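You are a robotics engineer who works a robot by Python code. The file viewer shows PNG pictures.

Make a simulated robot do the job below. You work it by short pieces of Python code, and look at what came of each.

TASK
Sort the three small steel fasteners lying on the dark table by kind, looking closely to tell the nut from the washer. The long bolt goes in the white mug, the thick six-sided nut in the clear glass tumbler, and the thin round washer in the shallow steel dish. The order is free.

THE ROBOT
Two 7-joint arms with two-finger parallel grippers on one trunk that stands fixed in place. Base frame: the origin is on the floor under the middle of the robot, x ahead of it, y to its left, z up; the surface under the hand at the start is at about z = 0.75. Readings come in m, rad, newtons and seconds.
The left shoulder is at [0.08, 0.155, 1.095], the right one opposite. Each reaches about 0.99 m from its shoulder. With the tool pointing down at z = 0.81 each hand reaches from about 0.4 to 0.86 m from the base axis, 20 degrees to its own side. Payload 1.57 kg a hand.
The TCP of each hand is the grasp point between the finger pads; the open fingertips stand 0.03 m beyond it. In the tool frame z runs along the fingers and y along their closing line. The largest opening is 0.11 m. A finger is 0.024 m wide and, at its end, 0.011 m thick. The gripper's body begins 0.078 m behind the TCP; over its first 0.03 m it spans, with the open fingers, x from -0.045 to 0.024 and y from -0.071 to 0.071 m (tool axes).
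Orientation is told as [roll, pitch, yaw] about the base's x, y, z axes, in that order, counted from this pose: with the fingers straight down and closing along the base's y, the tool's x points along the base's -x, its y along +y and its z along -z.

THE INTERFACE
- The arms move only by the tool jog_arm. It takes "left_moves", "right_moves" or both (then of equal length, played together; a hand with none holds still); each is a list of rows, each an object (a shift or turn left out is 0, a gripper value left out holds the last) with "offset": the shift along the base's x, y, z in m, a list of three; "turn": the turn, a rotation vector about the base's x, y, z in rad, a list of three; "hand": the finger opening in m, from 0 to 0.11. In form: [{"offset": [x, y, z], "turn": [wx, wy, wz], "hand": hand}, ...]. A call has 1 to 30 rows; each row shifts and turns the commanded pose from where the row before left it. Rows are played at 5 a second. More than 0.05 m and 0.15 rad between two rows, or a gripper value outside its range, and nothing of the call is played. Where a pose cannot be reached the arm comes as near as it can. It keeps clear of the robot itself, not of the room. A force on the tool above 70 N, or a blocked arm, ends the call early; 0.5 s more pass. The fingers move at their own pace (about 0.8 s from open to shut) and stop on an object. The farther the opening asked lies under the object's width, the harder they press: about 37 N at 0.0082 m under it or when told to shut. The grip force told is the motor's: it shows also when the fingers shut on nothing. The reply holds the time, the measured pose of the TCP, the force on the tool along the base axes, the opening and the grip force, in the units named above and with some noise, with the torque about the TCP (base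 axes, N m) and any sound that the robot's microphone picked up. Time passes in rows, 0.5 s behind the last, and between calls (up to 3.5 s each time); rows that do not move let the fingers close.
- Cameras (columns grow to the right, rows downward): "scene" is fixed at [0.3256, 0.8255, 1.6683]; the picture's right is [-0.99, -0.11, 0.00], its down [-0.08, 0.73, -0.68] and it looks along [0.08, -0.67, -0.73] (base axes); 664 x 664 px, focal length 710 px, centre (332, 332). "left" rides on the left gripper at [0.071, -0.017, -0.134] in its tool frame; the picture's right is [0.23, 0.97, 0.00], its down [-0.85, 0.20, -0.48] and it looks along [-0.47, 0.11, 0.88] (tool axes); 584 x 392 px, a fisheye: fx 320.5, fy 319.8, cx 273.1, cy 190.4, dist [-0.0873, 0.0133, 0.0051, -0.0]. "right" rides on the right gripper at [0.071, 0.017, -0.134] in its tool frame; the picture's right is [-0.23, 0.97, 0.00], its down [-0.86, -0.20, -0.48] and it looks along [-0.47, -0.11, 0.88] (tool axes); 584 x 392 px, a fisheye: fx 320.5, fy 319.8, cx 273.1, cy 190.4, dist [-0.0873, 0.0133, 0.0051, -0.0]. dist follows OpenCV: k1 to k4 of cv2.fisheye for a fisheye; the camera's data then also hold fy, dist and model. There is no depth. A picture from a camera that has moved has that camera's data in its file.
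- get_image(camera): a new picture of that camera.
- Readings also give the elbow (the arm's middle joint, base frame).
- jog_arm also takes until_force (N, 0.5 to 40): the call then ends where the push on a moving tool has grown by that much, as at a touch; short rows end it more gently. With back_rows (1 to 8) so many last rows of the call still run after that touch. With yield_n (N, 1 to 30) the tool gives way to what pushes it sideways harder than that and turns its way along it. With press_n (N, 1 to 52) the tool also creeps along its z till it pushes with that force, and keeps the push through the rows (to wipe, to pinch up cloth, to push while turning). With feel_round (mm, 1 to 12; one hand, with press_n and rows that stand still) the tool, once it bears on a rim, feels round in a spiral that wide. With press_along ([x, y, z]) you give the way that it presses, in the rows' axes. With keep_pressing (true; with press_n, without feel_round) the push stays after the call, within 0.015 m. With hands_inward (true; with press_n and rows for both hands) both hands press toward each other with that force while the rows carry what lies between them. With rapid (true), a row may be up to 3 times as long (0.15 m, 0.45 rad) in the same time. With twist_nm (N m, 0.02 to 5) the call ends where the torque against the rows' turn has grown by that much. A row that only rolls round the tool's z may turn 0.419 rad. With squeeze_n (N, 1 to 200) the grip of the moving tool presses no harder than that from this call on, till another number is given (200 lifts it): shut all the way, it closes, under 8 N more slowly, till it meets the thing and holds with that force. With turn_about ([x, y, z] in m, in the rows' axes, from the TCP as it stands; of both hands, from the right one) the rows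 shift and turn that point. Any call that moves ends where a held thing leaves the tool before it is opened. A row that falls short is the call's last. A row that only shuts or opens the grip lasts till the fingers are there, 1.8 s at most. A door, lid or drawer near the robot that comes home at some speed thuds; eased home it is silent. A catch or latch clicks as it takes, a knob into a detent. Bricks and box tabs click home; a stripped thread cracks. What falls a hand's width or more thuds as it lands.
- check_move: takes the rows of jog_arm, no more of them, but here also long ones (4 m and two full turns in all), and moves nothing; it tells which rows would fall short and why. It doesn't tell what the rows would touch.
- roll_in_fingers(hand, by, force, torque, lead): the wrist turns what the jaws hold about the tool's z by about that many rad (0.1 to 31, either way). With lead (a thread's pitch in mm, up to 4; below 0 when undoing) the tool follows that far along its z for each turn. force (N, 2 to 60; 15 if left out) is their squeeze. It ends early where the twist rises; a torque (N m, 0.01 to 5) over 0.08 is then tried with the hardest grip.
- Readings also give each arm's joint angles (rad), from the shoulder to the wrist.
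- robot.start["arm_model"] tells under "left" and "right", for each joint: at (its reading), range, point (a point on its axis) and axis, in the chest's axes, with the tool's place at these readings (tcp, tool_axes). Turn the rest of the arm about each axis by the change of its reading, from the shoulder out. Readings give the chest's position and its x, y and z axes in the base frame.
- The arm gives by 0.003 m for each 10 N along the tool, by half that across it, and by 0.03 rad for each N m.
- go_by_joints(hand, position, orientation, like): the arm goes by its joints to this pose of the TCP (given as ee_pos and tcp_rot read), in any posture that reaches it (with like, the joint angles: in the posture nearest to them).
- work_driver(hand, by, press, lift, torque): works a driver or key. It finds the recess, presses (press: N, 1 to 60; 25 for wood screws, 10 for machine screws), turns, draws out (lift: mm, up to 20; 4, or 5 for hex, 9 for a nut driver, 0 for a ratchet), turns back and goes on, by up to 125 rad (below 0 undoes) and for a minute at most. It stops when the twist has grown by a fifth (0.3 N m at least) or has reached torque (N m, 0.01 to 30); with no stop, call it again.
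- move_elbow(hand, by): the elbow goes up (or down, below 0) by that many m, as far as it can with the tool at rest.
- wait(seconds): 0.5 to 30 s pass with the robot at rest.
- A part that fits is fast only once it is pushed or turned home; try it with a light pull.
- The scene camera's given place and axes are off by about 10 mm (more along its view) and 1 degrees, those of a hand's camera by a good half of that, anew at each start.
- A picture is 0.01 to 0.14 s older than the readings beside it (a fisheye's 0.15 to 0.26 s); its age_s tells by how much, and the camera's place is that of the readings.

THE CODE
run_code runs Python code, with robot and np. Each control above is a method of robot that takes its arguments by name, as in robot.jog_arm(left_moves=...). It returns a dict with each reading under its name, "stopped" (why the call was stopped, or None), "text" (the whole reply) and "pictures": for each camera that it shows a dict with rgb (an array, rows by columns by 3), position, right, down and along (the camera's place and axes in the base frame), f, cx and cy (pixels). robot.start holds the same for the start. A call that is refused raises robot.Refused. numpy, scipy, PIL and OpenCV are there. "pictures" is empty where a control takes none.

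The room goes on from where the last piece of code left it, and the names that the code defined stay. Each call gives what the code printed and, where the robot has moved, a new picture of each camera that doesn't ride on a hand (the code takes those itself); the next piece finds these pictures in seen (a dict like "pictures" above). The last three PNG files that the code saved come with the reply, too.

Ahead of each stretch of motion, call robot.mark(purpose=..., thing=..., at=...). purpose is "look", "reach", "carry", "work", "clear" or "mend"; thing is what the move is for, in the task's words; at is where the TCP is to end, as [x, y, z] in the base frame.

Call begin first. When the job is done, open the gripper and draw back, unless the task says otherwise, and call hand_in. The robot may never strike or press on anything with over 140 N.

Request:
begin()

```text
The code runs in /workdir/runs/start0.
clock: 0.0
left_ee_pos: [0.175, 0.5887, 1.146]
left_tcp_rot: [-0.002, 0.003, 0.001]
left_force: [0.2, -0.1, 0.5]
left_torque: [-0.02, 0.01, -0.01]
left_finger_gap: 0.1098
left_gripper_force: 0.0
left_joint angles: [0.686, 0.012, -0.66, 1.761, -0.028, 1.215, -1.337]
left_elbow: [0.0942, 0.258, 1.476]
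right_ee_pos: [0.689, -0.0858, 1.0706]
right_tcp_rot: [0.002, 0.0, -0.001]
right_force: [0.8, -0.7, -0.9]
right_torque: [-0.01, 0.01, 0.0]
right_finger_gap: 0.1099
right_gripper_force: 0.1
right_joint angles: [-0.166, 0.667, 0.009, 1.239, -0.171, 1.265, 0.227]
right_elbow: [0.347, -0.1577, 1.3828]
chest position: [0.0824, 0.0015, 1.0949]
chest axes: [[1.0, -0.0002, -0.0027], [0.0002, 1.0, -0.0009], [0.0027, 0.0009, 1.0]]
at 0 s; pictures: scene
```

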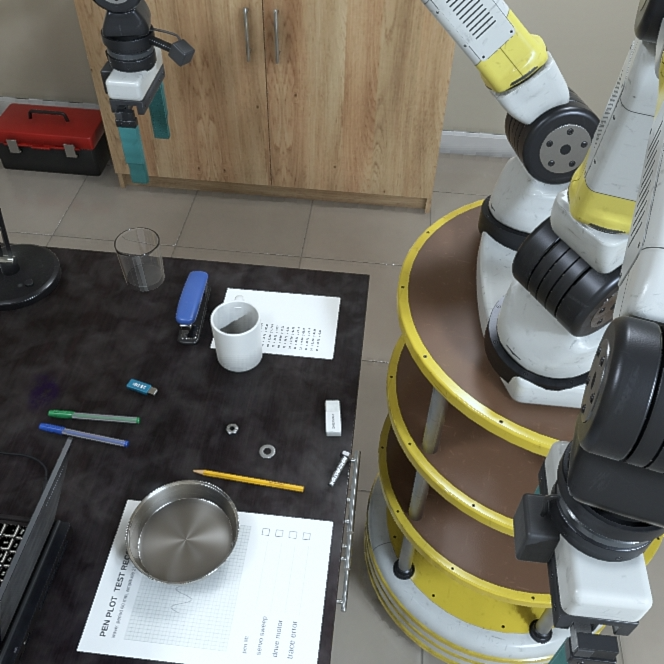

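```python
from PIL import Image
import cv2
print(robot.start.keys())
P0={}
for c in ['scene','right','left']:
    r=robot.get_image(camera=c)
    P0[c]=r['pictures'][c]
    print(c,{k:v for k,v in P0[c].items() if k!='rgb'})
def crop(p,box,s,name):
    im=Image.fromarray(p['rgb']).crop(box)
    im.resize((int(im.width*s),int(im.height*s)),Image.BICUBIC).save(name)
def ray(p,u,v):
    if 'dist' in p and p['dist'] is not None:
        K=np.array([[p['f'],0,p['cx']],[0,p.get('fy',p['f']),p['cy']],[0,0,1.]])
        x,y=cv2.fisheye.undistortPoints(np.array([[[u,v]]],float),K,np.array(p['dist'],float))[0,0]
    else:
        x=(u-p['cx'])/p['f'];y=(v-p['cy'])/p['f']
    d=np.array(p['right'])*x+np.array(p['down'])*y+np.array(p['along'])
    return np.array(p['position']),d/np.linalg.norm(d)
def onz(p,u,v,z):
    o,d=ray(p,u,v);return o+d*(z-o[2])/d[2]
def proj(p,X):
    d=np.array(X)-np.array(p['position'])
    c=np.array([d@np.array(p[k]) for k in('right','down','along')])
    if 'dist' in p and p['dist'] is not None:
        K=np.array([[p['f'],0,p['cx']],[0,p.get('fy',p['f']),p['cy']],[0,0,1.]])
        return cv2.fisheye.distortPoints((c[:2]/c[2]).reshape(1,1,2),K,np.array(p['dist'],float))[0,0]
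    return np.array([p['cx']+p['f']*c[0]/c[2],p['cy']+p['f']*c[1]/c[2]])
S=P0['scene']
for n,(u,v) in dict(a=(233,429),b=(267,451),bolt1=(346,454),bolt2=(332,484),mug=(239,355),glass=(146,277),dish=(186,540),eraser=(333,418),rod1=(357,455),rod2=(343,610)).items():
    print(n,onz(S,u,v,0.75).round(3))
crop(S,(190,380,390,530),5,'a.png')
crop(P0['right'],(0,0,584,392),2,'b.png')
crop(P0['left'],(0,0,584,392),2,'c.png')
```

```text
dict_keys(['stopped', 'text', 'clock', 'left_ee_pos', 'left_tcp_rot', 'left_force', 'left_torque', 'left_finger_gap', 'left_gripper_force', 'left_joint angles', 'left_elbow', 'right_ee_pos', 'right_tcp_rot', 'right_force', 'right_torque', 'right_finger_gap', 'right_gripper_force', 'right_joint angles', 'right_elbow', 'chest position', 'chest axes', 'pictures', 'arm_model'])
scene {'position': array([0.3256, 0.8255, 1.6683]), 'right': array([-0.9936, -0.1132,  0.    ]), 'down': array([-0.0832,  0.7303, -0.6781]), 'along': array([ 0.0767, -0.6737, -0.735 ]), 'f': 710.5, 'cx': 332.0, 'cy': 332.0, 'age_s': 0.071}
right {'position': array([ 0.6158, -0.0681,  1.2049]), 'right': array([ 2.278e-01,  9.737e-01, -1.000e-04]), 'down': array([ 0.8548, -0.1999,  0.479 ]), 'along': array([ 0.4664, -0.1092, -0.8778]), 'f': 320.5, 'cx': 273.1, 'cy': 190.4, 'fy': 319.8, 'dist': array([-0.0873,  0.0133,  0.0051, -0.    ]), 'model': 'fisheye', 'age_s': 0.162}
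left {'position': array([0.1026, 0.5723, 1.2796]), 'right': array([-0.2272,  0.9738, -0.0018]), 'down': array([0.8559, 0.2005, 0.4768]), 'along': array([ 0.4647,  0.1067, -0.879 ]), 'f': 320.5, 'cx': 273.1, 'cy': 190.4, 'fy': 319.8, 'dist': array([-0.0873,  0.0133,  0.0051, -0.    ]), 'model': 'fisheye', 'age_s': 0.235}
a [0.552 0.206 0.75 ]
b [0.492 0.24  0.75 ]
bolt1 [0.372 0.232 0.75 ]
bolt2 [0.387 0.286 0.75 ]
mug [0.573 0.055 0.75 ]
glass [ 0.787 -0.117  0.75 ]
dish [0.578 0.396 0.75 ]
eraser [0.399 0.168 0.75 ]
rod1 [0.355 0.232 0.75 ]
rod2 [0.352 0.468 0.75 ]
at 0 s; pictures: a.png, b.png, c.png
```

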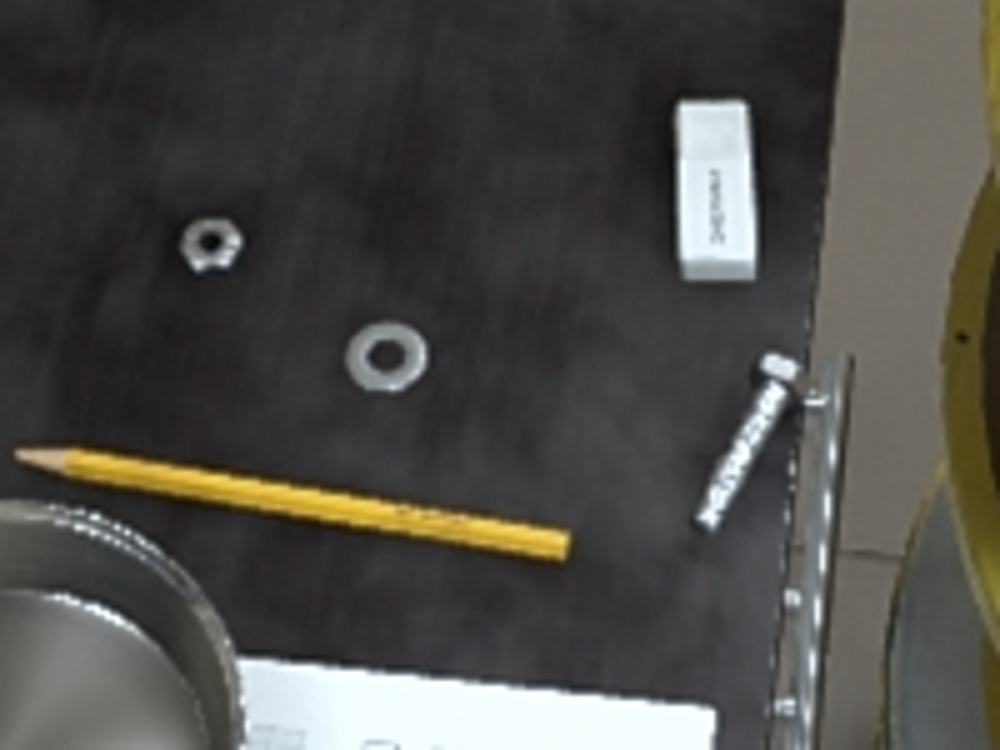

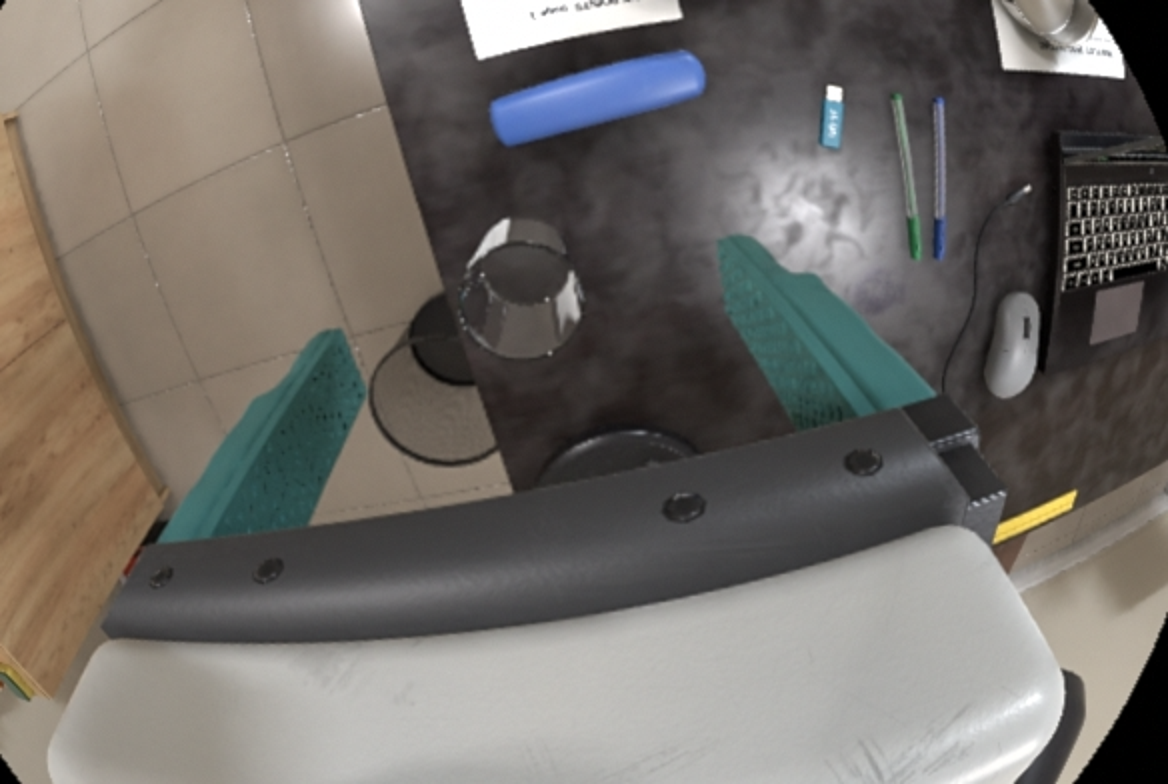

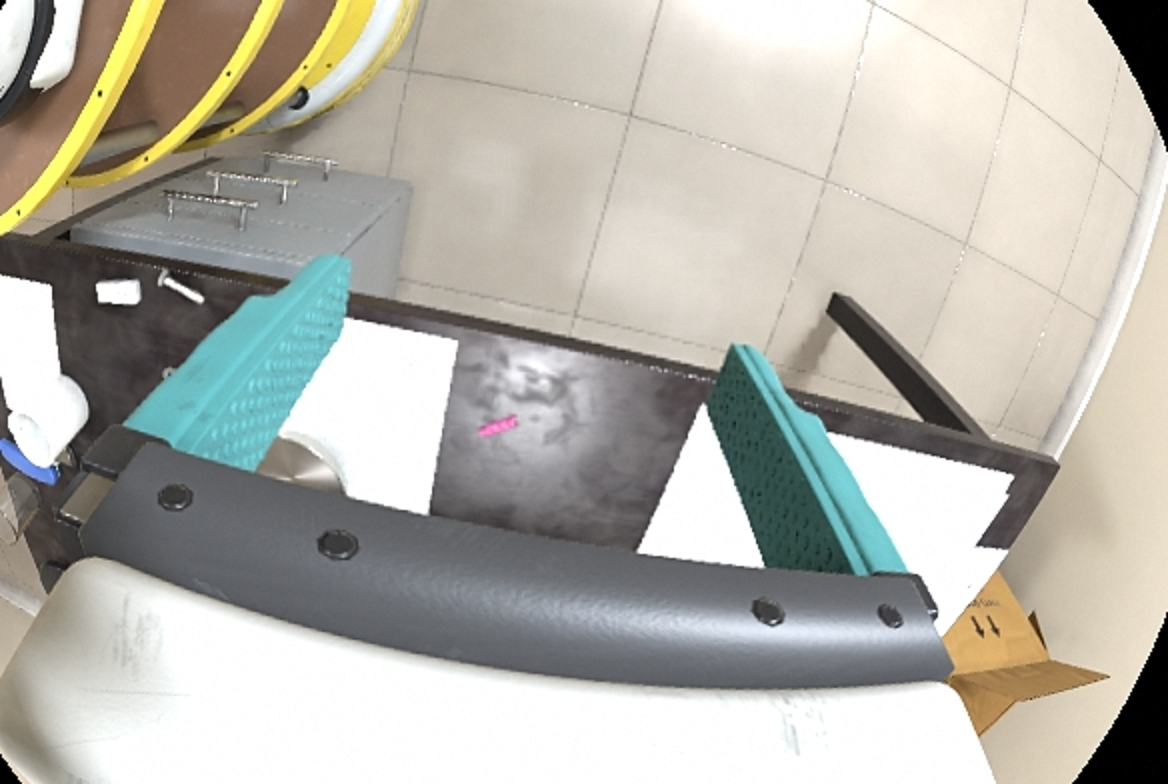

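```python
R0=P0['right'];L0=P0['left']
def tri(obs):
    A=np.zeros((3,3));b=np.zeros(3)
    rs=[ray(p,u,v) for p,u,v in obs]
    for o,d in rs:
        M=np.eye(3)-np.outer(d,d);A+=M;b+=M@o
    X=np.linalg.solve(A,b)
    return X.round(4),[round(float(np.linalg.norm(np.cross(X-o,d))),4) for o,d in rs]
print('usb',tri([(S,142,387),(R0,832/2,117/2)]))
print('green tip',tri([(S,139,420),(R0,897/2,95/2)]))
print('green cap',tri([(S,48,413),(R0,916/2,260/2)]))
print('blue end',tri([(S,128,443),(R0,939/2,98/2)]))
print('paper c',tri([(S,228,288),(R0,479/2,59/2)]))
print('paper2 c',tri([(S,127,500),(R0,1003/2,69/2)]))
print('bolt head',tri([(S,346,454),(L0,164/2,278/2)]))
print('bolt tip',tri([(S,331.5,485),(L0,203/2,301/2)]))
crop(S,(90,200,290,400),5,'a.png')
crop(R0,(200,80,320,200),8,'b.png')
crop(S,(0,400,264,664),4,'c.png')
print(robot.start['arm_model'])
```

```text
usb (array([0.6991, 0.143 , 0.7533]), [0.016, 0.016])
green tip (array([0.6842, 0.208 , 0.7543]), [0.016, 0.016])
green cap (array([0.83  , 0.2151, 0.754 ]), [0.0159, 0.0159])
blue end (array([0.6876, 0.2526, 0.7553]), [0.016, 0.016])
paper c (array([ 0.6114, -0.1058,  0.756 ]), [0.0148, 0.0148])
paper2 c (array([0.6612, 0.3434, 0.7493]), [0.0166, 0.0166])
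bolt head (array([0.3739, 0.2038, 0.7096]), [0.0015, 0.0015])
bolt tip (array([0.3904, 0.2622, 0.7125]), [0.0027, 0.0027])
{'left': {'at': [0.68504, 0.01257, -0.65939, 1.76069, -0.02827, 1.21457, -1.33622], 'range': [[-2.25147, 2.25147], [-1.46608, 2.05949], [-2.56563, 2.56563], [0.03491, 2.56563], [-2.86234, 2.86234], [-2.00713, 2.00713], [-3.00197, 3.00197]], 'point': [[-0.0025, 0.1302, -0.1476], [-0.0029, 0.154, 0.0005], [-0.0021, 0.1735, 0.1165], [0.0085, 0.2562, 0.3809], [0.0348, 0.371, 0.3784], [0.0867, 0.5866, 0.2964], [0.087, 0.5867, 0.2264]], 'axis': [[-0.0026, 0.1584, 0.9874], [-0.6324, 0.7646, -0.1243], [-0.0071, -0.1663, -0.986], [-0.9744, 0.2227, -0.0305], [-0.2193, -0.9119, 0.3468], [-0.9726, 0.2324, -0.004], [-0.0043, -0.001, 1.0]], 'slides': [False, False, False, False, False, False, False], 'tcp': [0.0878, 0.5869, 0.0534], 'tool_axes': [[-1.0, 0.0, -0.0043], [0.0, 1.0, 0.001], [0.0043, 0.001, -1.0]]}, 'right': {'at': [-0.16563, 0.66602, 0.00803, 1.23971, -0.17087, 1.26554, 0.22619], 'range': [[-2.25147, 2.25147], [-1.46608, 2.05949], [-2.56563, 2.56563], [0.03491, 2.56563], [-2.86234, 2.86234], [-2.00713, 2.00713], [-3.00197, 3.00197]], 'point': [[-0.0025, -0.132, -0.1479], [-0.0029, -0.156, 0.0002], [0.0685, -0.159, 0.0936], [0.2652, -0.1569, 0.289], [0.3812, -0.137, 0.2924], [0.6014, -0.0864, 0.2224], [0.6017, -0.0864, 0.1524]], 'axis': [[0.0026, 0.1602, -0.9871], [-0.1654, 0.9736, 0.1576], [0.6073, -0.0254, 0.794], [-0.1716, 0.9717, 0.1623], [0.931, 0.2138, -0.2958], [-0.2238, 0.9746, -0.0001], [0.0049, 0.001, -1.0]], 'slides': [False, False, False, False, False, False, False], 'tcp': [0.6026, -0.0862, -0.0206], 'tool_axes': [[-1.0, 0.0004, -0.0049], [0.0004, 1.0, 0.001], [0.0049, 0.001, -1.0]]}}
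at 0 s; pictures: a.png, b.png, c.png
```

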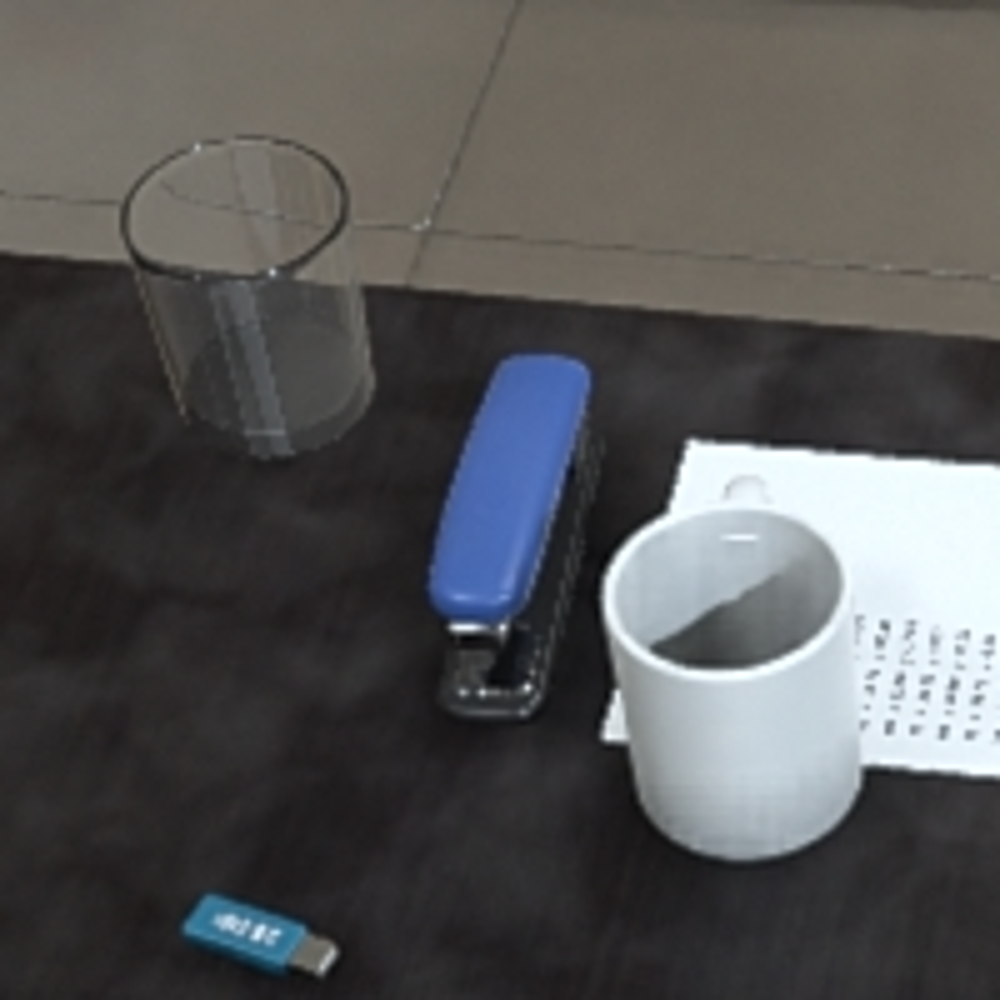

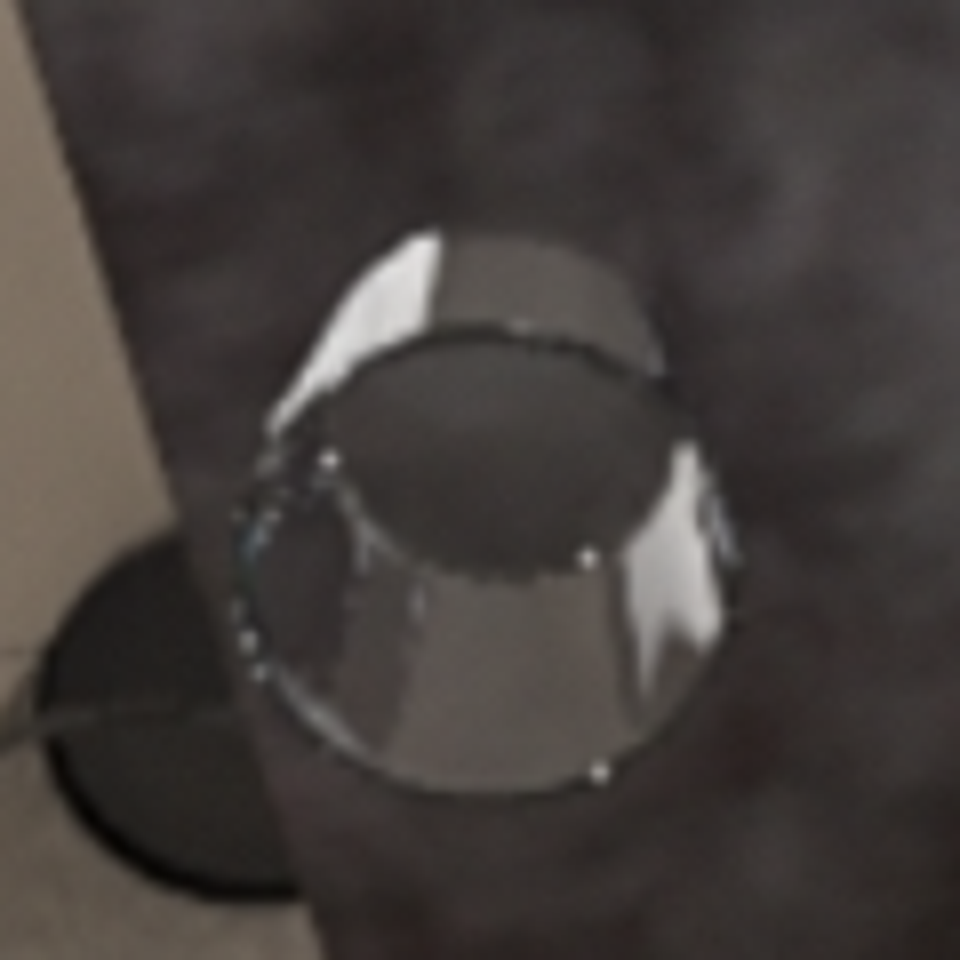

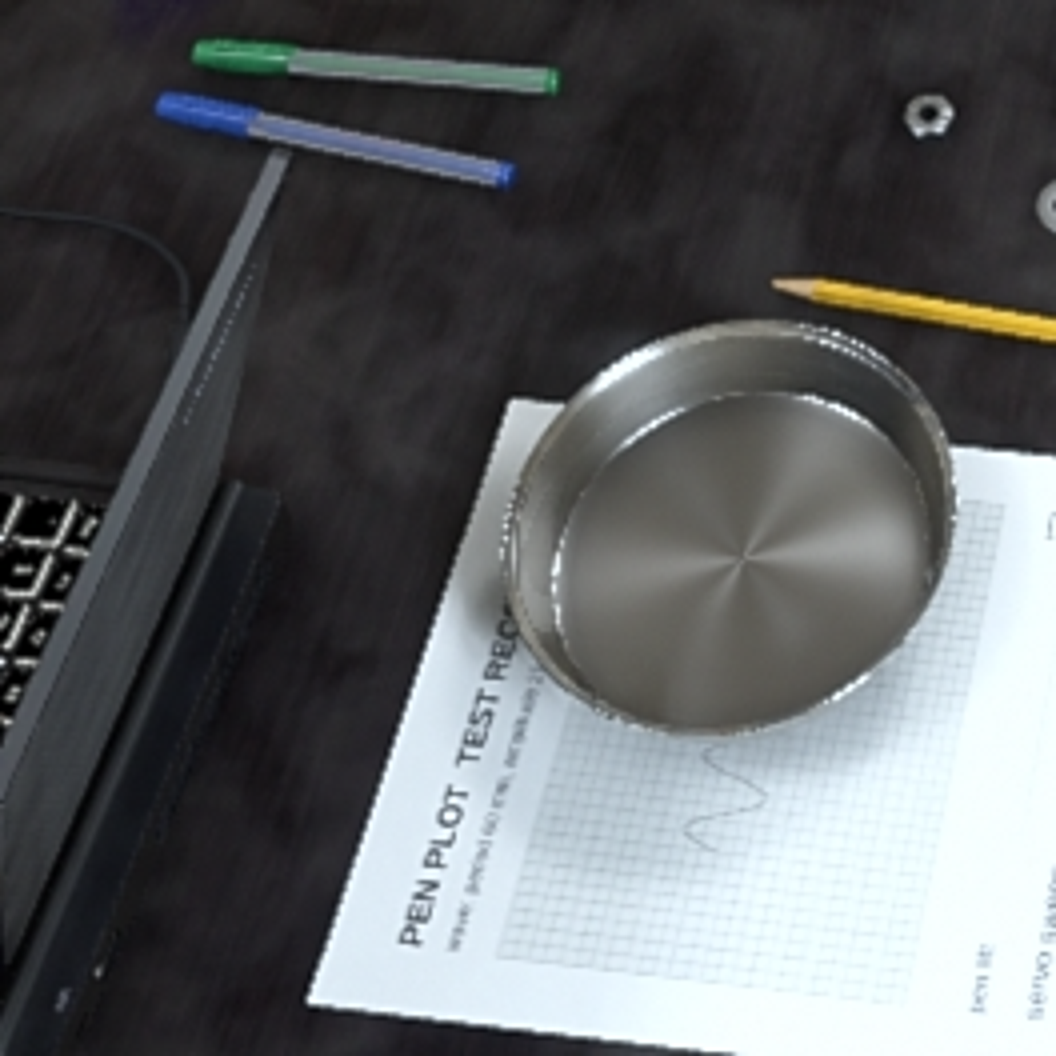

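```python
from PIL import ImageDraw
from scipy.spatial.transform import Rotation as Rot
def cropm(p,box,s,name,pts=(),pix=()):
    im=Image.fromarray(p['rgb']).crop(box)
    im=im.resize((int(im.width*s),int(im.height*s)),Image.BICUBIC)
    d=ImageDraw.Draw(im)
    for q in [proj(p,X) for X in pts]+list(pix):
        u=(q[0]+.5-box[0])*s;v=(q[1]+.5-box[1])*s
        d.ellipse([u-2,v-2,u+2,v+2],fill='red')
    im.save(name)
st=robot.start
def tips(tcp,g):
    return [np.array(tcp)+[dx,sy*(g/2+t),-0.03] for dx in(-0.012,0,0.012) for sy in(-1,1) for t in (0,)]
cropm(S,(90,60,200,200),7,'a.png',tips(st['right_ee_pos'],.11))
cropm(R0,(100,80,460,260),4,'b.png',tips(st['right_ee_pos'],.11))
cropm(L0,(100,80,460,260),4,'c.png',tips(st['left_ee_pos'],.11))
```

```text
at 0 s; pictures: a.png, b.png, c.png
```

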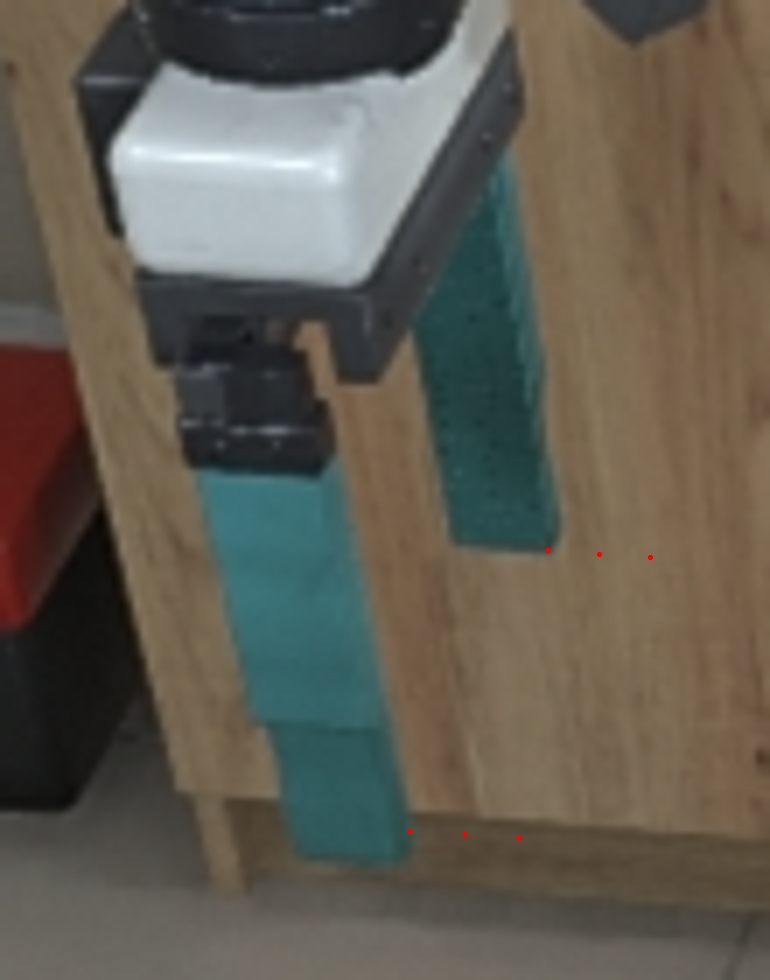

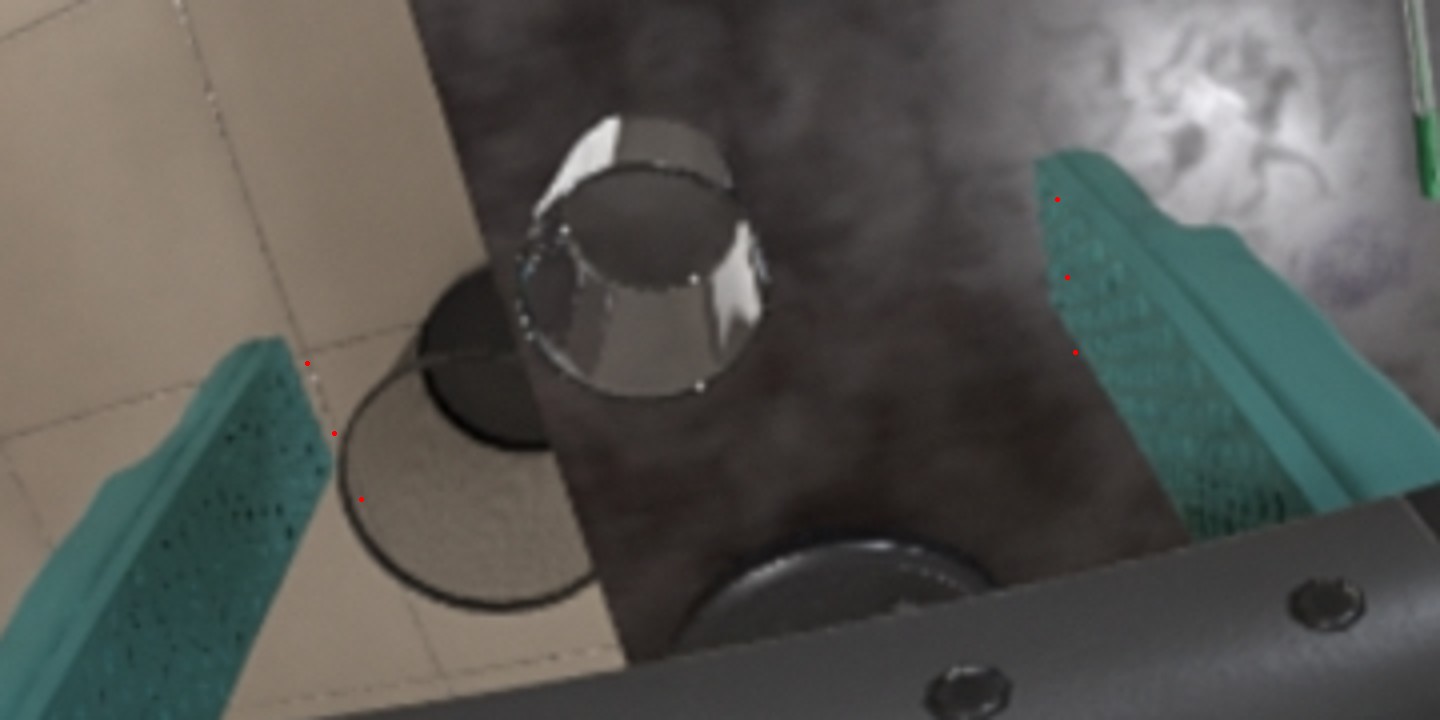

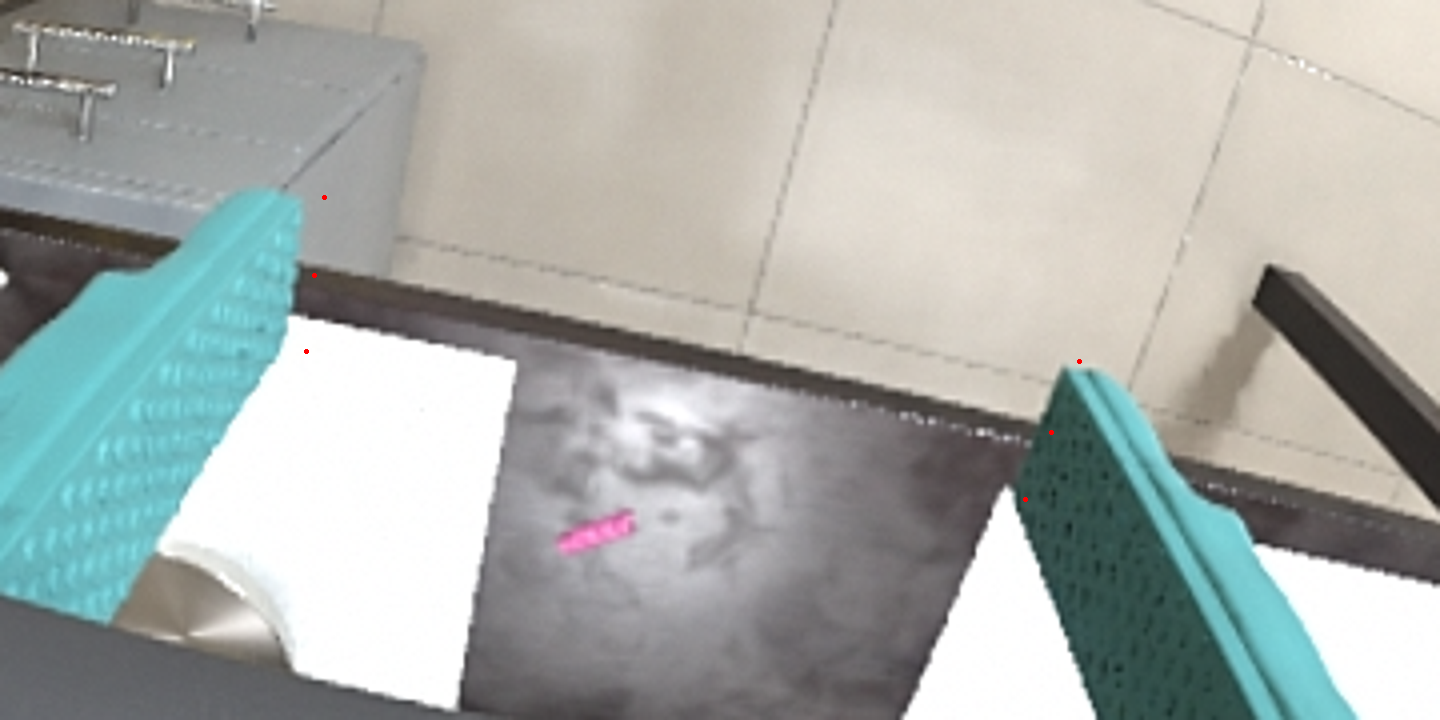

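```python
from scipy.optimize import least_squares
S['cam']='scene';R0['cam']='right';L0['cam']='left'
CAL={c:np.zeros(6) for c in('scene','right','left')}
def cor(p,cal=None):
    c=(cal or CAL)[p['cam']]
    M=np.stack([p['right'],p['down'],p['along']],1)
    M2=M@Rot.from_rotvec(c[:3]).as_matrix()
    q=dict(p);q['position']=p['position']+M@c[3:];q['right'],q['down'],q['along']=M2.T
    return q
def uc(u,v,box,s): return (u/s+box[0]-.5,v/s+box[1]-.5)
rt=np.array(st['right_ee_pos']);lt=np.array(st['left_ee_pos'])
def toolR(rpy): return Rot.from_euler('xyz',rpy).as_matrix()
Rr=toolR(st['right_tcp_rot']);Rl=toolR(st['left_tcp_rot'])
KN=[(R0,uc(308,404,(100,80),4),rt+Rr@[0,-.055,-.03],1.5),(R0,uc(1043,232,(100,80),4),rt+Rr@[0,.055,-.03],1.5),
    (L0,uc(294,270,(100,80),4),lt+Rl@[0,-.055,-.03],1.5),(L0,uc(1039,429,(100,80),4),lt+Rl@[0,.055,-.03],1.5),
    (S,uc(502,548,(90,60),7),rt+Rr@[0,-.055,-.03],1),(S,uc(352,862,(90,60),7),rt+Rr@[0,.064,-.03],1.5)]
# features: name -> (height above table or None, [(pic,(u,v),sigma)])
FE={'usb':(0.006,[(S,uc(258,935,(90,200),5),1.5),(R0,uc(832,117,(0,0),2),1.5)]),
 'gtip':(0.005,[(S,uc(558,80,(0,400),4),1),(R0,uc(897,94,(0,0),2),1)]),
 'gcap':(0.005,[(S,uc(193,52,(0,400),4),1),(R0,uc(916,260,(0,0),2),1)]),
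 'btip':(0.005,[(S,uc(515,175,(0,400),4),1),(R0,uc(939,97,(0,0),2),1)]),
 'bcap':(0.005,[(S,uc(156,104,(0,400),4),1),(R0,uc(939,259,(0,0),2),1)]),
 'p1a':(0.0,[(S,uc(688,439,(90,200),5),1),(R0,uc(479,59,(0,0),2),1)]),
 'p2a':(0.0,[(S,uc(509,398,(0,400),4),1),(R0,uc(1003,69,(0,0),2),1)]),
 'p2b':(0.0,[(S,uc(307,1003,(0,400),4),1),(R0,uc(1124,78,(0,0),2),1.5)]),
 'bhead':(0.008,[(S,uc(778,367,(190,380),5),1),(L0,uc(164,278,(0,0),2),1)]),
 'bend':(0.005,[(S,uc(706,526,(190,380),5),1),(L0,uc(203,301,(0,0),2),1)]),
 'dishc':(0.002,[(S,uc(743,560,(0,400),4),1),(L0,uc(186,637,(100,80),4),1)]),
 'eraser':(0.01,[(S,uc(716,182,(190,380),5),1.5),(L0,uc(118,293,(0,0),2),1.5)]),
}
TZ=[0.75,0.01]
def BA(verbose=True):
    global CAL,PT,tz
    names=list(FE)
    x0=[np.concatenate([CAL[c] for c in('scene','right','left')]),[TZ[0]]]
    for n in names:
        h,o=FE[n];x0.append(onz(cor(o[0][0]),*o[0][1],0.75+(h or 0)))
    x0=np.concatenate(x0)
    def res(x,lab=None):
        cal=dict(scene=x[:6],right=x[6:12],left=x[12:18]);r=[]
        r+=list(x[:3]/.015)+list(x[3:6]/.01)
        for k in(6,12): r+=list(x[k:k+3]/.008)+list(x[k+3:k+6]/.005)
        r.append((x[18]-TZ[0])/TZ[1])
        cc={}
        def C(p):
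            if id(p) not in cc: cc[id(p)]=cor(p,cal)
            return cc[id(p)]
        for p,uv,X,s in KN:
            e=proj(C(p),X)-uv;r+=list(e/s)
            if lab is not None: lab.append(('known',p['cam'],e.round(1)))
        for i,n in enumerate(names):
            X=x[19+3*i:22+3*i];h,o=FE[n]
            if h is not None: r.append((X[2]-x[18]-h)/(.002 if h>0 else .0007))
            for p,uv,s in o:
                e=proj(C(p),X)-uv;r+=list(e/s)
                if lab is not None: lab.append((n,p['cam'],e.round(1)))
        return np.array(r)
    sol=least_squares(res,x0,loss='soft_l1',f_scale=2,x_scale=0.01)
    x=sol.x;CAL=dict(scene=x[:6],right=x[6:12],left=x[12:18]);tz=x[18]
    PT={n:x[19+3*i:22+3*i] for i,n in enumerate(names)}
    lab=[];res(x,lab)
    print({k:v.round(4) for k,v in CAL.items()},'tz',round(tz,4),'cost',sol.cost)
    if verbose:
        for n in ['known']+names: print(n,PT[n].round(4) if n in PT else '',[(c,list(map(float,e))) for m,c,e in lab if m==n])
BA()
Sc=cor(S)
nut=onz(Sc,*uc(212,242,(190,380),5),tz+.008);wash=onz(Sc,*uc(386,356,(190,380),5),tz+.002)
print(nut,wash)
def fitcircle(obs,x0,fixz=None):
    def res(x):
        z=fixz if fixz else x[2]
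        return [np.linalg.norm(onz(cor(p),u,v,z)[:2]-x[:2])-x[3] for p,(u,v) in obs]+[(x[2]-x0[2])*1e-3]
    s=least_squares(res,x0);return s.x.round(4),np.abs(s.fun).max().round(4)
gl=[(S,uc(u,v,(90,200),5)) for u,v in[(122,222),(245,137),(348,200),(230,277),(160,165),(310,255),(150,262),(320,160)]]+[(R0,uc(u,v,(200,80),8)) for u,v in[(480,328),(238,580),(490,795),(735,560),(600,772),(260,675),(665,385),(330,385)]]
print('glass rim',fitcircle(gl,[.76,-.1,.84,.04]))
mugrim=[(S,uc(u,v,(90,200),5)) for u,v in[(603,600),(735,506),(851,585),(720,684),(640,540),(815,655),(630,655),(820,530)]]
mugbot=[(S,uc(u,v,(90,200),5)) for u,v in[(640,805),(680,845),(745,860),(810,842),(850,803),(861,775)]]
print('mug bottom',fitcircle(mugbot,[.55,.05,.75,.04],tz+.002))
for z in(.83,.84,.85,.86):print('mug rim',z,fitcircle(mugrim,[.55,.05,z,.04],z))
```

```text
{'scene': array([-0.0015,  0.0165, -0.0033,  0.0037, -0.0025, -0.0009]), 'right': array([-0.0027,  0.0002,  0.0122,  0.0037,  0.0049,  0.0014]), 'left': array([ 0.0052,  0.0003, -0.0036,  0.0025,  0.0013,  0.0019])} tz 0.7517 cost 6.3861545074293735
known  [('right', [0.2, -0.7]), ('right', [-0.1, 0.7]), ('left', [0.2, 0.1]), ('left', [0.0, 0.1]), ('scene', [-0.0, 0.2]), ('scene', [-0.0, -1.0])]
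usb [0.6922 0.1415 0.7571] [('scene', [0.2, -0.6]), ('right', [0.6, 0.1])]
gtip [0.6772 0.2062 0.7564] [('scene', [-0.1, -0.1]), ('right', [0.1, -0.1])]
gcap [0.8222 0.2105 0.7572] [('scene', [0.0, 0.2]), ('right', [-0.2, 0.1])]
btip [0.6809 0.251  0.7565] [('scene', [-0.2, -0.1]), ('right', [0.0, -0.2])]
bcap [0.826  0.2367 0.7576] [('scene', [0.5, 0.5]), ('right', [-0.2, 0.6])]
p1a [ 0.6033 -0.1074  0.7517] [('scene', [-0.3, 0.0]), ('right', [-0.1, -0.2])]
p2a [0.6563 0.3409 0.7517] [('scene', [0.1, -0.1]), ('right', [0.2, 0.1])]
p2b [0.6559 0.5516 0.7517] [('scene', [-0.0, 0.0]), ('right', [-0.3, -0.1])]
bhead [0.3506 0.2336 0.7593] [('scene', [0.3, 0.5]), ('left', [-0.9, 0.5])]
bend [0.367  0.2869 0.7566] [('scene', [0.1, -0.4]), ('left', [0.6, 0.1])]
dishc [0.5577 0.3939 0.7545] [('scene', [-0.4, -0.2]), ('left', [0.3, -1.0])]
eraser [0.3763 0.1689 0.7616] [('scene', [0.2, 0.2]), ('left', [-0.4, 0.3])]
[0.52915568 0.20765699 0.75970906] [0.46984658 0.23870581 0.75370906]
glass rim (array([ 0.7585, -0.1129,  0.8431,  0.0388]), np.float64(0.0019))
mug bottom (array([0.5484, 0.0529, 0.75  , 0.0381]), np.float64(0.0004))
mug rim 0.83 (array([0.5509, 0.0416, 0.83  , 0.0402]), np.float64(0.0006))
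mug rim 0.84 (array([0.5482, 0.0509, 0.84  , 0.0397]), np.float64(0.0006))
mug rim 0.85 (array([0.5454, 0.0602, 0.85  , 0.0393]), np.float64(0.0006))
mug rim 0.86 (array([0.5427, 0.0695, 0.86  , 0.0388]), np.float64(0.0006))
at 0 s; pictures: none, as the robot has not moved
```

```python
from scipy.interpolate import splprep, splev
last=robot.get_image(camera='scene')
def state(h): return np.array(last[h+'_ee_pos']),Rot.from_euler('xyz',last[h+'_tcp_rot'])
def show(r,h):
    print('stopped:',r['stopped'],{k:r[h+'_'+k] for k in('ee_pos','tcp_rot','force','torque','finger_gap','gripper_force')})
    for l in r['text'].split('\n'):
        if not l.startswith(('left_','right_','chest')): print('  ',l)
def rows(h,way,rpy=None,hand=None,v=0.042,w=0.12,smooth=3,g0=None):
    p0,r0=state(h)
    pts=np.array([p0]+[np.array(q,float) for q in way])
    for _ in range(smooth if len(pts)>2 else 0):
        n=[pts[0]]
        for i in range(len(pts)-1):
            a,b=pts[i],pts[i+1]
            if i>0:n.append(.75*a+.25*b)
            if i<len(pts)-2:n.append(.25*a+.75*b)
        n.append(pts[-1]);pts=np.array(n)
    s=np.r_[0,np.cumsum(np.linalg.norm(np.diff(pts,axis=0),axis=1))]
    r1=r0 if rpy is None else (rpy if isinstance(rpy,Rot) else Rot.from_euler('xyz',rpy))
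    rv=(r1*r0.inv()).as_rotvec()
    need=max(s[-1]/v,np.linalg.norm(rv)/w)
    n=1
    while True:
        wt=np.minimum(1,np.minimum(np.arange(1,n+1),np.arange(n,0,-1))/2.5)
        if wt.sum()>=need:break
        n+=1
    f=np.r_[0,np.cumsum(wt)]/wt.sum()
    P=np.stack([np.interp(f*s[-1],s,pts[:,k]) for k in range(3)],1)
    out=[]
    g0=last[h+'_finger_gap'] if g0 is None else g0
    for i in range(n):
        d={'offset':(P[i+1]-P[i]).tolist(),'turn':(rv*(f[i+1]-f[i])).tolist()}
        if hand is not None:d['hand']=float(hand)
        out.append(d)
    return out
def go(h,rw,**k):
    global last
    last=robot.jog_arm(**{h+'_moves':rw},**k);show(last,h);return last
def pic(c):
    p=robot.get_image(camera=c)['pictures'][c];p['cam']=c;return p
print(last.keys())
if 'right_ee_pos' not in last: last=robot.start
rw=rows('right',[[0.545,0.18,0.96],[0.529,0.2075,0.86]],[0,0,0.1],hand=0.045)
print(len(rw),robot.check_move(right_moves=rw+[{'offset':[0,0,-0.08]}])['text'])
```

```text
dict_keys(['stopped', 'text', 'taken', 'pictures'])
12 every row is in reach
at 0 s; pictures: scene
```

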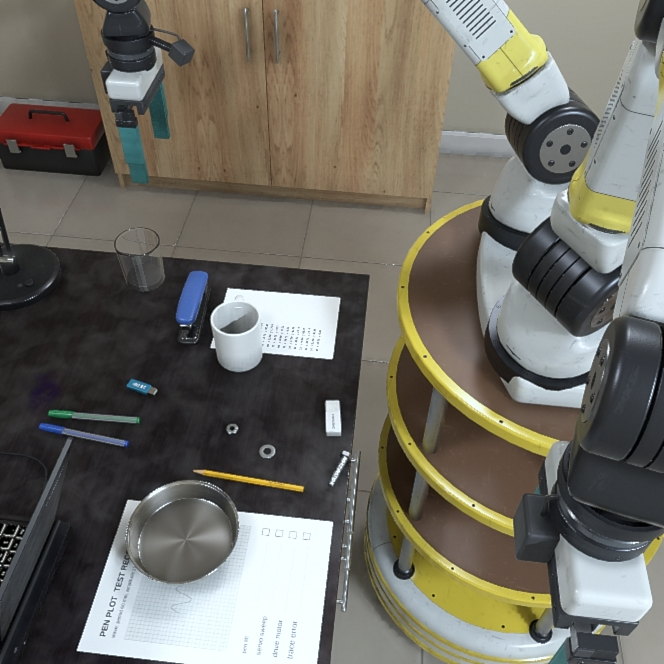

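```python
robot.mark(purpose='reach',thing='thick six-sided nut',at=[0.529,0.2075,0.783])
go('right',rows('right',[[0.54,0.19,0.96],[0.529,0.2075,0.835]],[0,0,0.1],hand=0.045))
R1=pic('right');S1=pic('scene')
cropm(cor(R1),(0,0,584,392),2.5,'a.png',[nut,wash]+list(PT.values()))
u,v=proj(cor(R1),nut);b1=(int(u)-40,int(v)-40,int(u)+40,int(v)+40);print(b1)
cropm(cor(R1),b1,10,'b.png',[nut])
```

```text
stopped: None {'ee_pos': [0.529, 0.2077, 0.8357], 'tcp_rot': [-0.003, 0.004, 0.103], 'force': [0.0, -0.6, 0.2], 'torque': [0.02, -0.02, -0.02], 'finger_gap': 0.0448, 'gripper_force': 0.1}
   clock: 3.9
   right joints allow a turn about the tool's z of: [3.142, -4.363]
(225, 91, 305, 171)
at 4 s; pictures: scene, a.png, b.png
```

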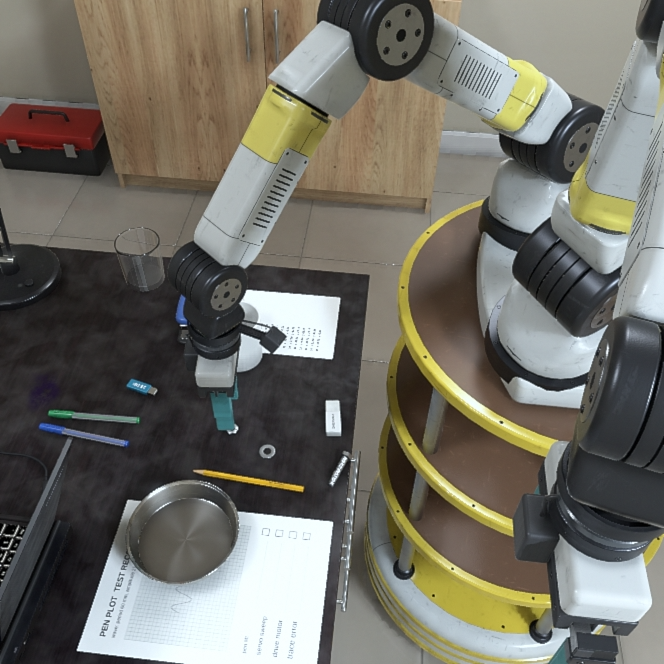

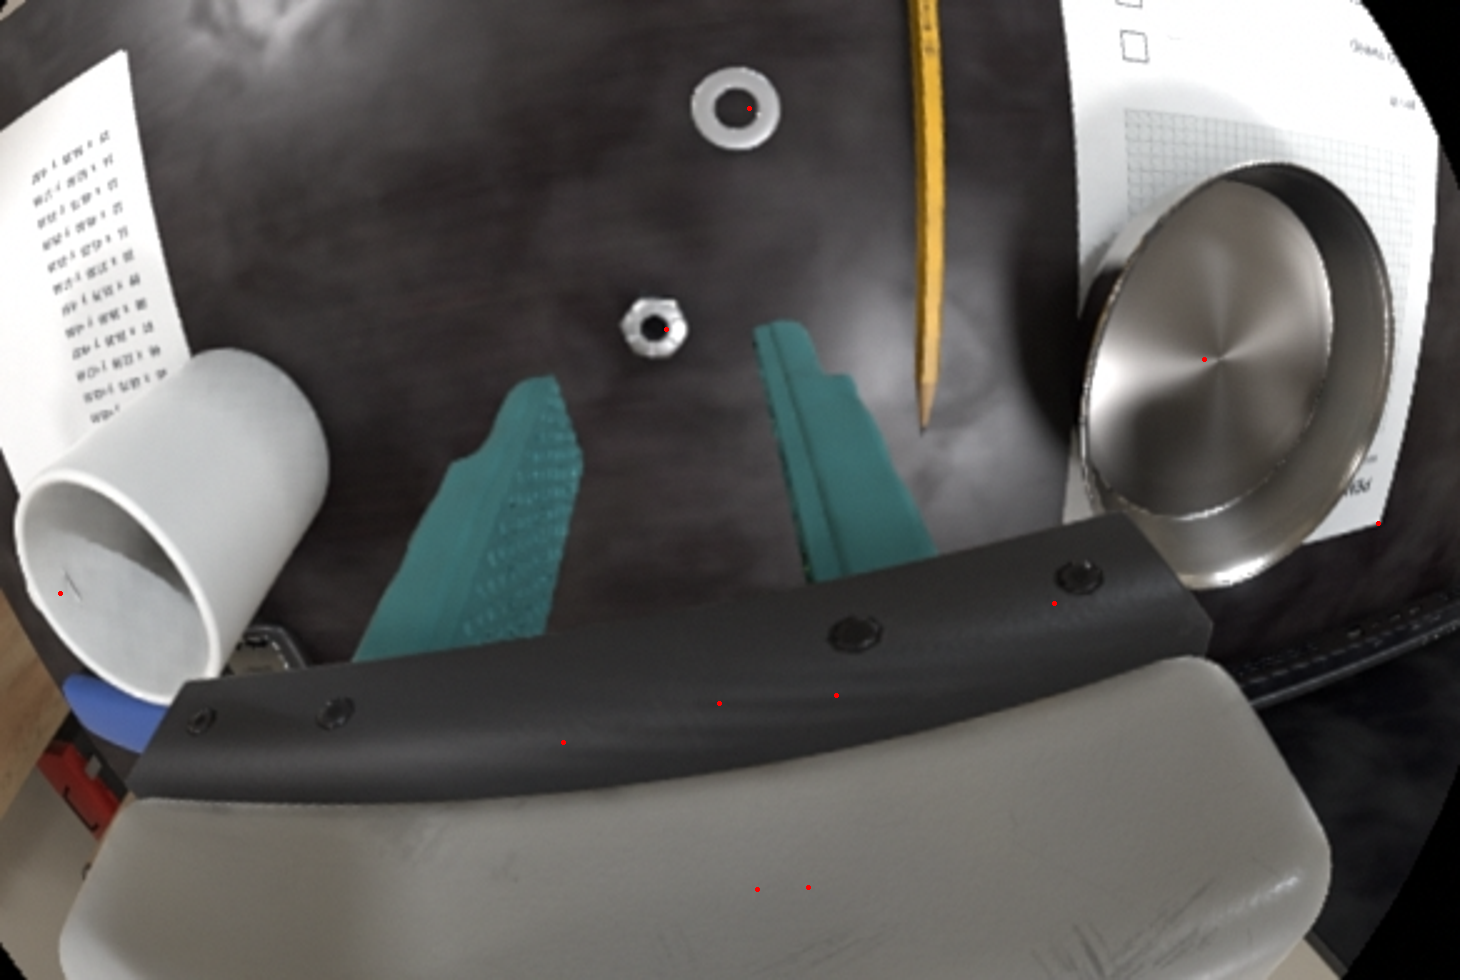

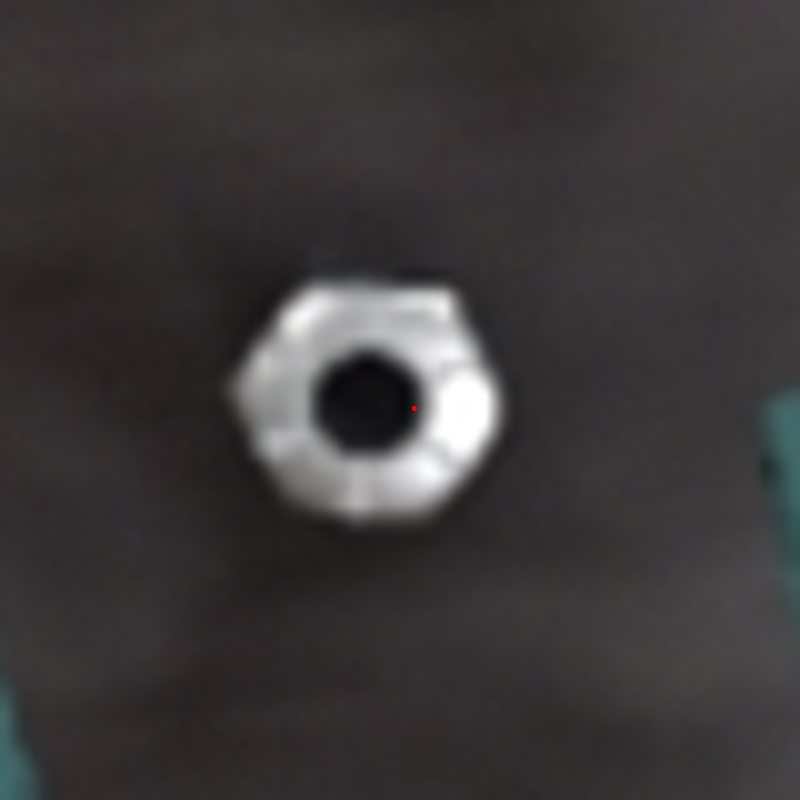

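```python
p,r=state('right')
FE['nut']=(0.007,[(S,uc(212,242,(190,380),5),.7),(R1,uc(368,402,b1,10),.7)])
FE['wash']=(0.002,[(S,uc(386,356,(190,380),5),.7),(R1,uc(736,108,(0,0),2.5),.7)])
FE['dishc'][1].append((R1,uc(1220,360,(0,0),2.5),1))
FE['p2b'][1].append((R1,uc(1380,524,(0,0),2.5),1))
FE['pencil']=(0.0035,[(S,uc(14,455,(190,380),5),1.5),(R1,uc(924,430,(0,0),2.5),1.5)])
FE['p1b']=(0.0,[(S,(333.5,358.5),1.5),(R1,uc(125,49,(0,0),2.5),1)])
KN.append((R1,uc(569,420,(0,0),2.5),p+r.apply([0,-.0224,-.03]),1.5))
BA()
V=[onz(cor(R1),*uc(u,v,b1,10),tz+.006) for u,v in[(228,392),(308,283),(452,289),(505,412),(432,518),(292,508)]]
c=np.mean(V,0);print(c)
for q in V:print(np.degrees(np.arctan2(*(q-c)[1::-1]))%60,np.linalg.norm(q-c))
cropm(cor(S1),(190,370,290,470),9,'a.png',[p+r.apply([dx,dy,-.03]) for dx in(-.012,.012) for dy in(-.0224,.0334)]+[PT['nut'],PT['wash']])
cropm(cor(R1),(130,100,390,280),5,'b.png',[p+r.apply([dx,dy,-.03]) for dx in(-.012,.012) for dy in(-.0224,.0224)]+[p+r.apply([-.012,.0224+t,-.03+h]) for t in(0,.011,.02) for h in(0,.02,.04,.06)])
```

```text
{'scene': array([-0.0007,  0.0174, -0.0061,  0.0032, -0.003 ,  0.0021]), 'right': array([-0.0001, -0.0039,  0.0111,  0.0044,  0.0048,  0.0019]), 'left': array([ 0.0054, -0.0019, -0.0035,  0.0029,  0.0014,  0.0014])} tz 0.7515 cost 13.292438044728993
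known  [('right', [0.2, 0.1]), ('right', [0.2, 1.5]), ('left', [0.4, 0.2]), ('left', [-0.2, 0.0]), ('scene', [-0.2, 0.2]), ('scene', [-0.4, -1.0]), ('right', [-0.4, -2.0])]
usb [0.691  0.14   0.7568] [('scene', [0.2, -0.6]), ('right', [0.6, 0.1])]
gtip [0.676  0.2045 0.7562] [('scene', [-0.1, -0.1]), ('right', [0.1, -0.1])]
gcap [0.8207 0.2089 0.7566] [('scene', [0.1, 0.1]), ('right', [-0.0, 0.1])]
btip [0.6797 0.2492 0.7562] [('scene', [-0.2, -0.1]), ('right', [0.1, -0.3])]
bcap [0.8245 0.235  0.757 ] [('scene', [0.5, 0.4]), ('right', [-0.1, 0.6])]
p1a [ 0.6023 -0.1084  0.7515] [('scene', [-0.1, 0.3]), ('right', [-0.2, 0.0])]
p2a [0.6551 0.3388 0.7514] [('scene', [-0.0, -0.2]), ('right', [0.3, -0.1])]
p2b [0.6543 0.5494 0.7515] [('scene', [-0.2, 0.0]), ('right', [0.1, -0.4]), ('right', [-0.2, -0.2])]
bhead [0.3502 0.2313 0.7592] [('scene', [0.1, 0.7]), ('left', [-1.2, 0.3])]
bend [0.3666 0.2848 0.7566] [('scene', [-0.1, -0.2]), ('left', [0.3, -0.2])]
dishc [0.5548 0.3953 0.76  ] [('scene', [-0.4, 0.5]), ('left', [0.7, -0.4]), ('right', [-0.8, -0.2])]
eraser [0.376  0.1666 0.7614] [('scene', [0.0, 0.3]), ('left', [-0.5, 0.1])]
nut [0.5283 0.2043 0.758 ] [('scene', [0.3, -0.1]), ('right', [0.1, 0.1])]
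wash [0.4689 0.2351 0.7525] [('scene', [0.3, -0.3]), ('right', [0.2, 0.1])]
pencil [0.5723 0.2825 0.7543] [('scene', [0.2, -0.7]), ('right', [0.4, 0.1])]
p1b [0.3912 0.0411 0.7514] [('scene', [-2.0, 0.5]), ('right', [-0.4, -0.4])]
[0.52828826 0.20432133 0.75747784]
17.80270036428348 0.00998535281532009
17.527561192998007 0.00971502784373866
16.905097223341187 0.010129506672911476
17.007120038507907 0.00957991596010899
18.270815140002306 0.009891896410742354
17.278282479130752 0.009832365323414029
at 4 s; pictures: a.png, b.png
```

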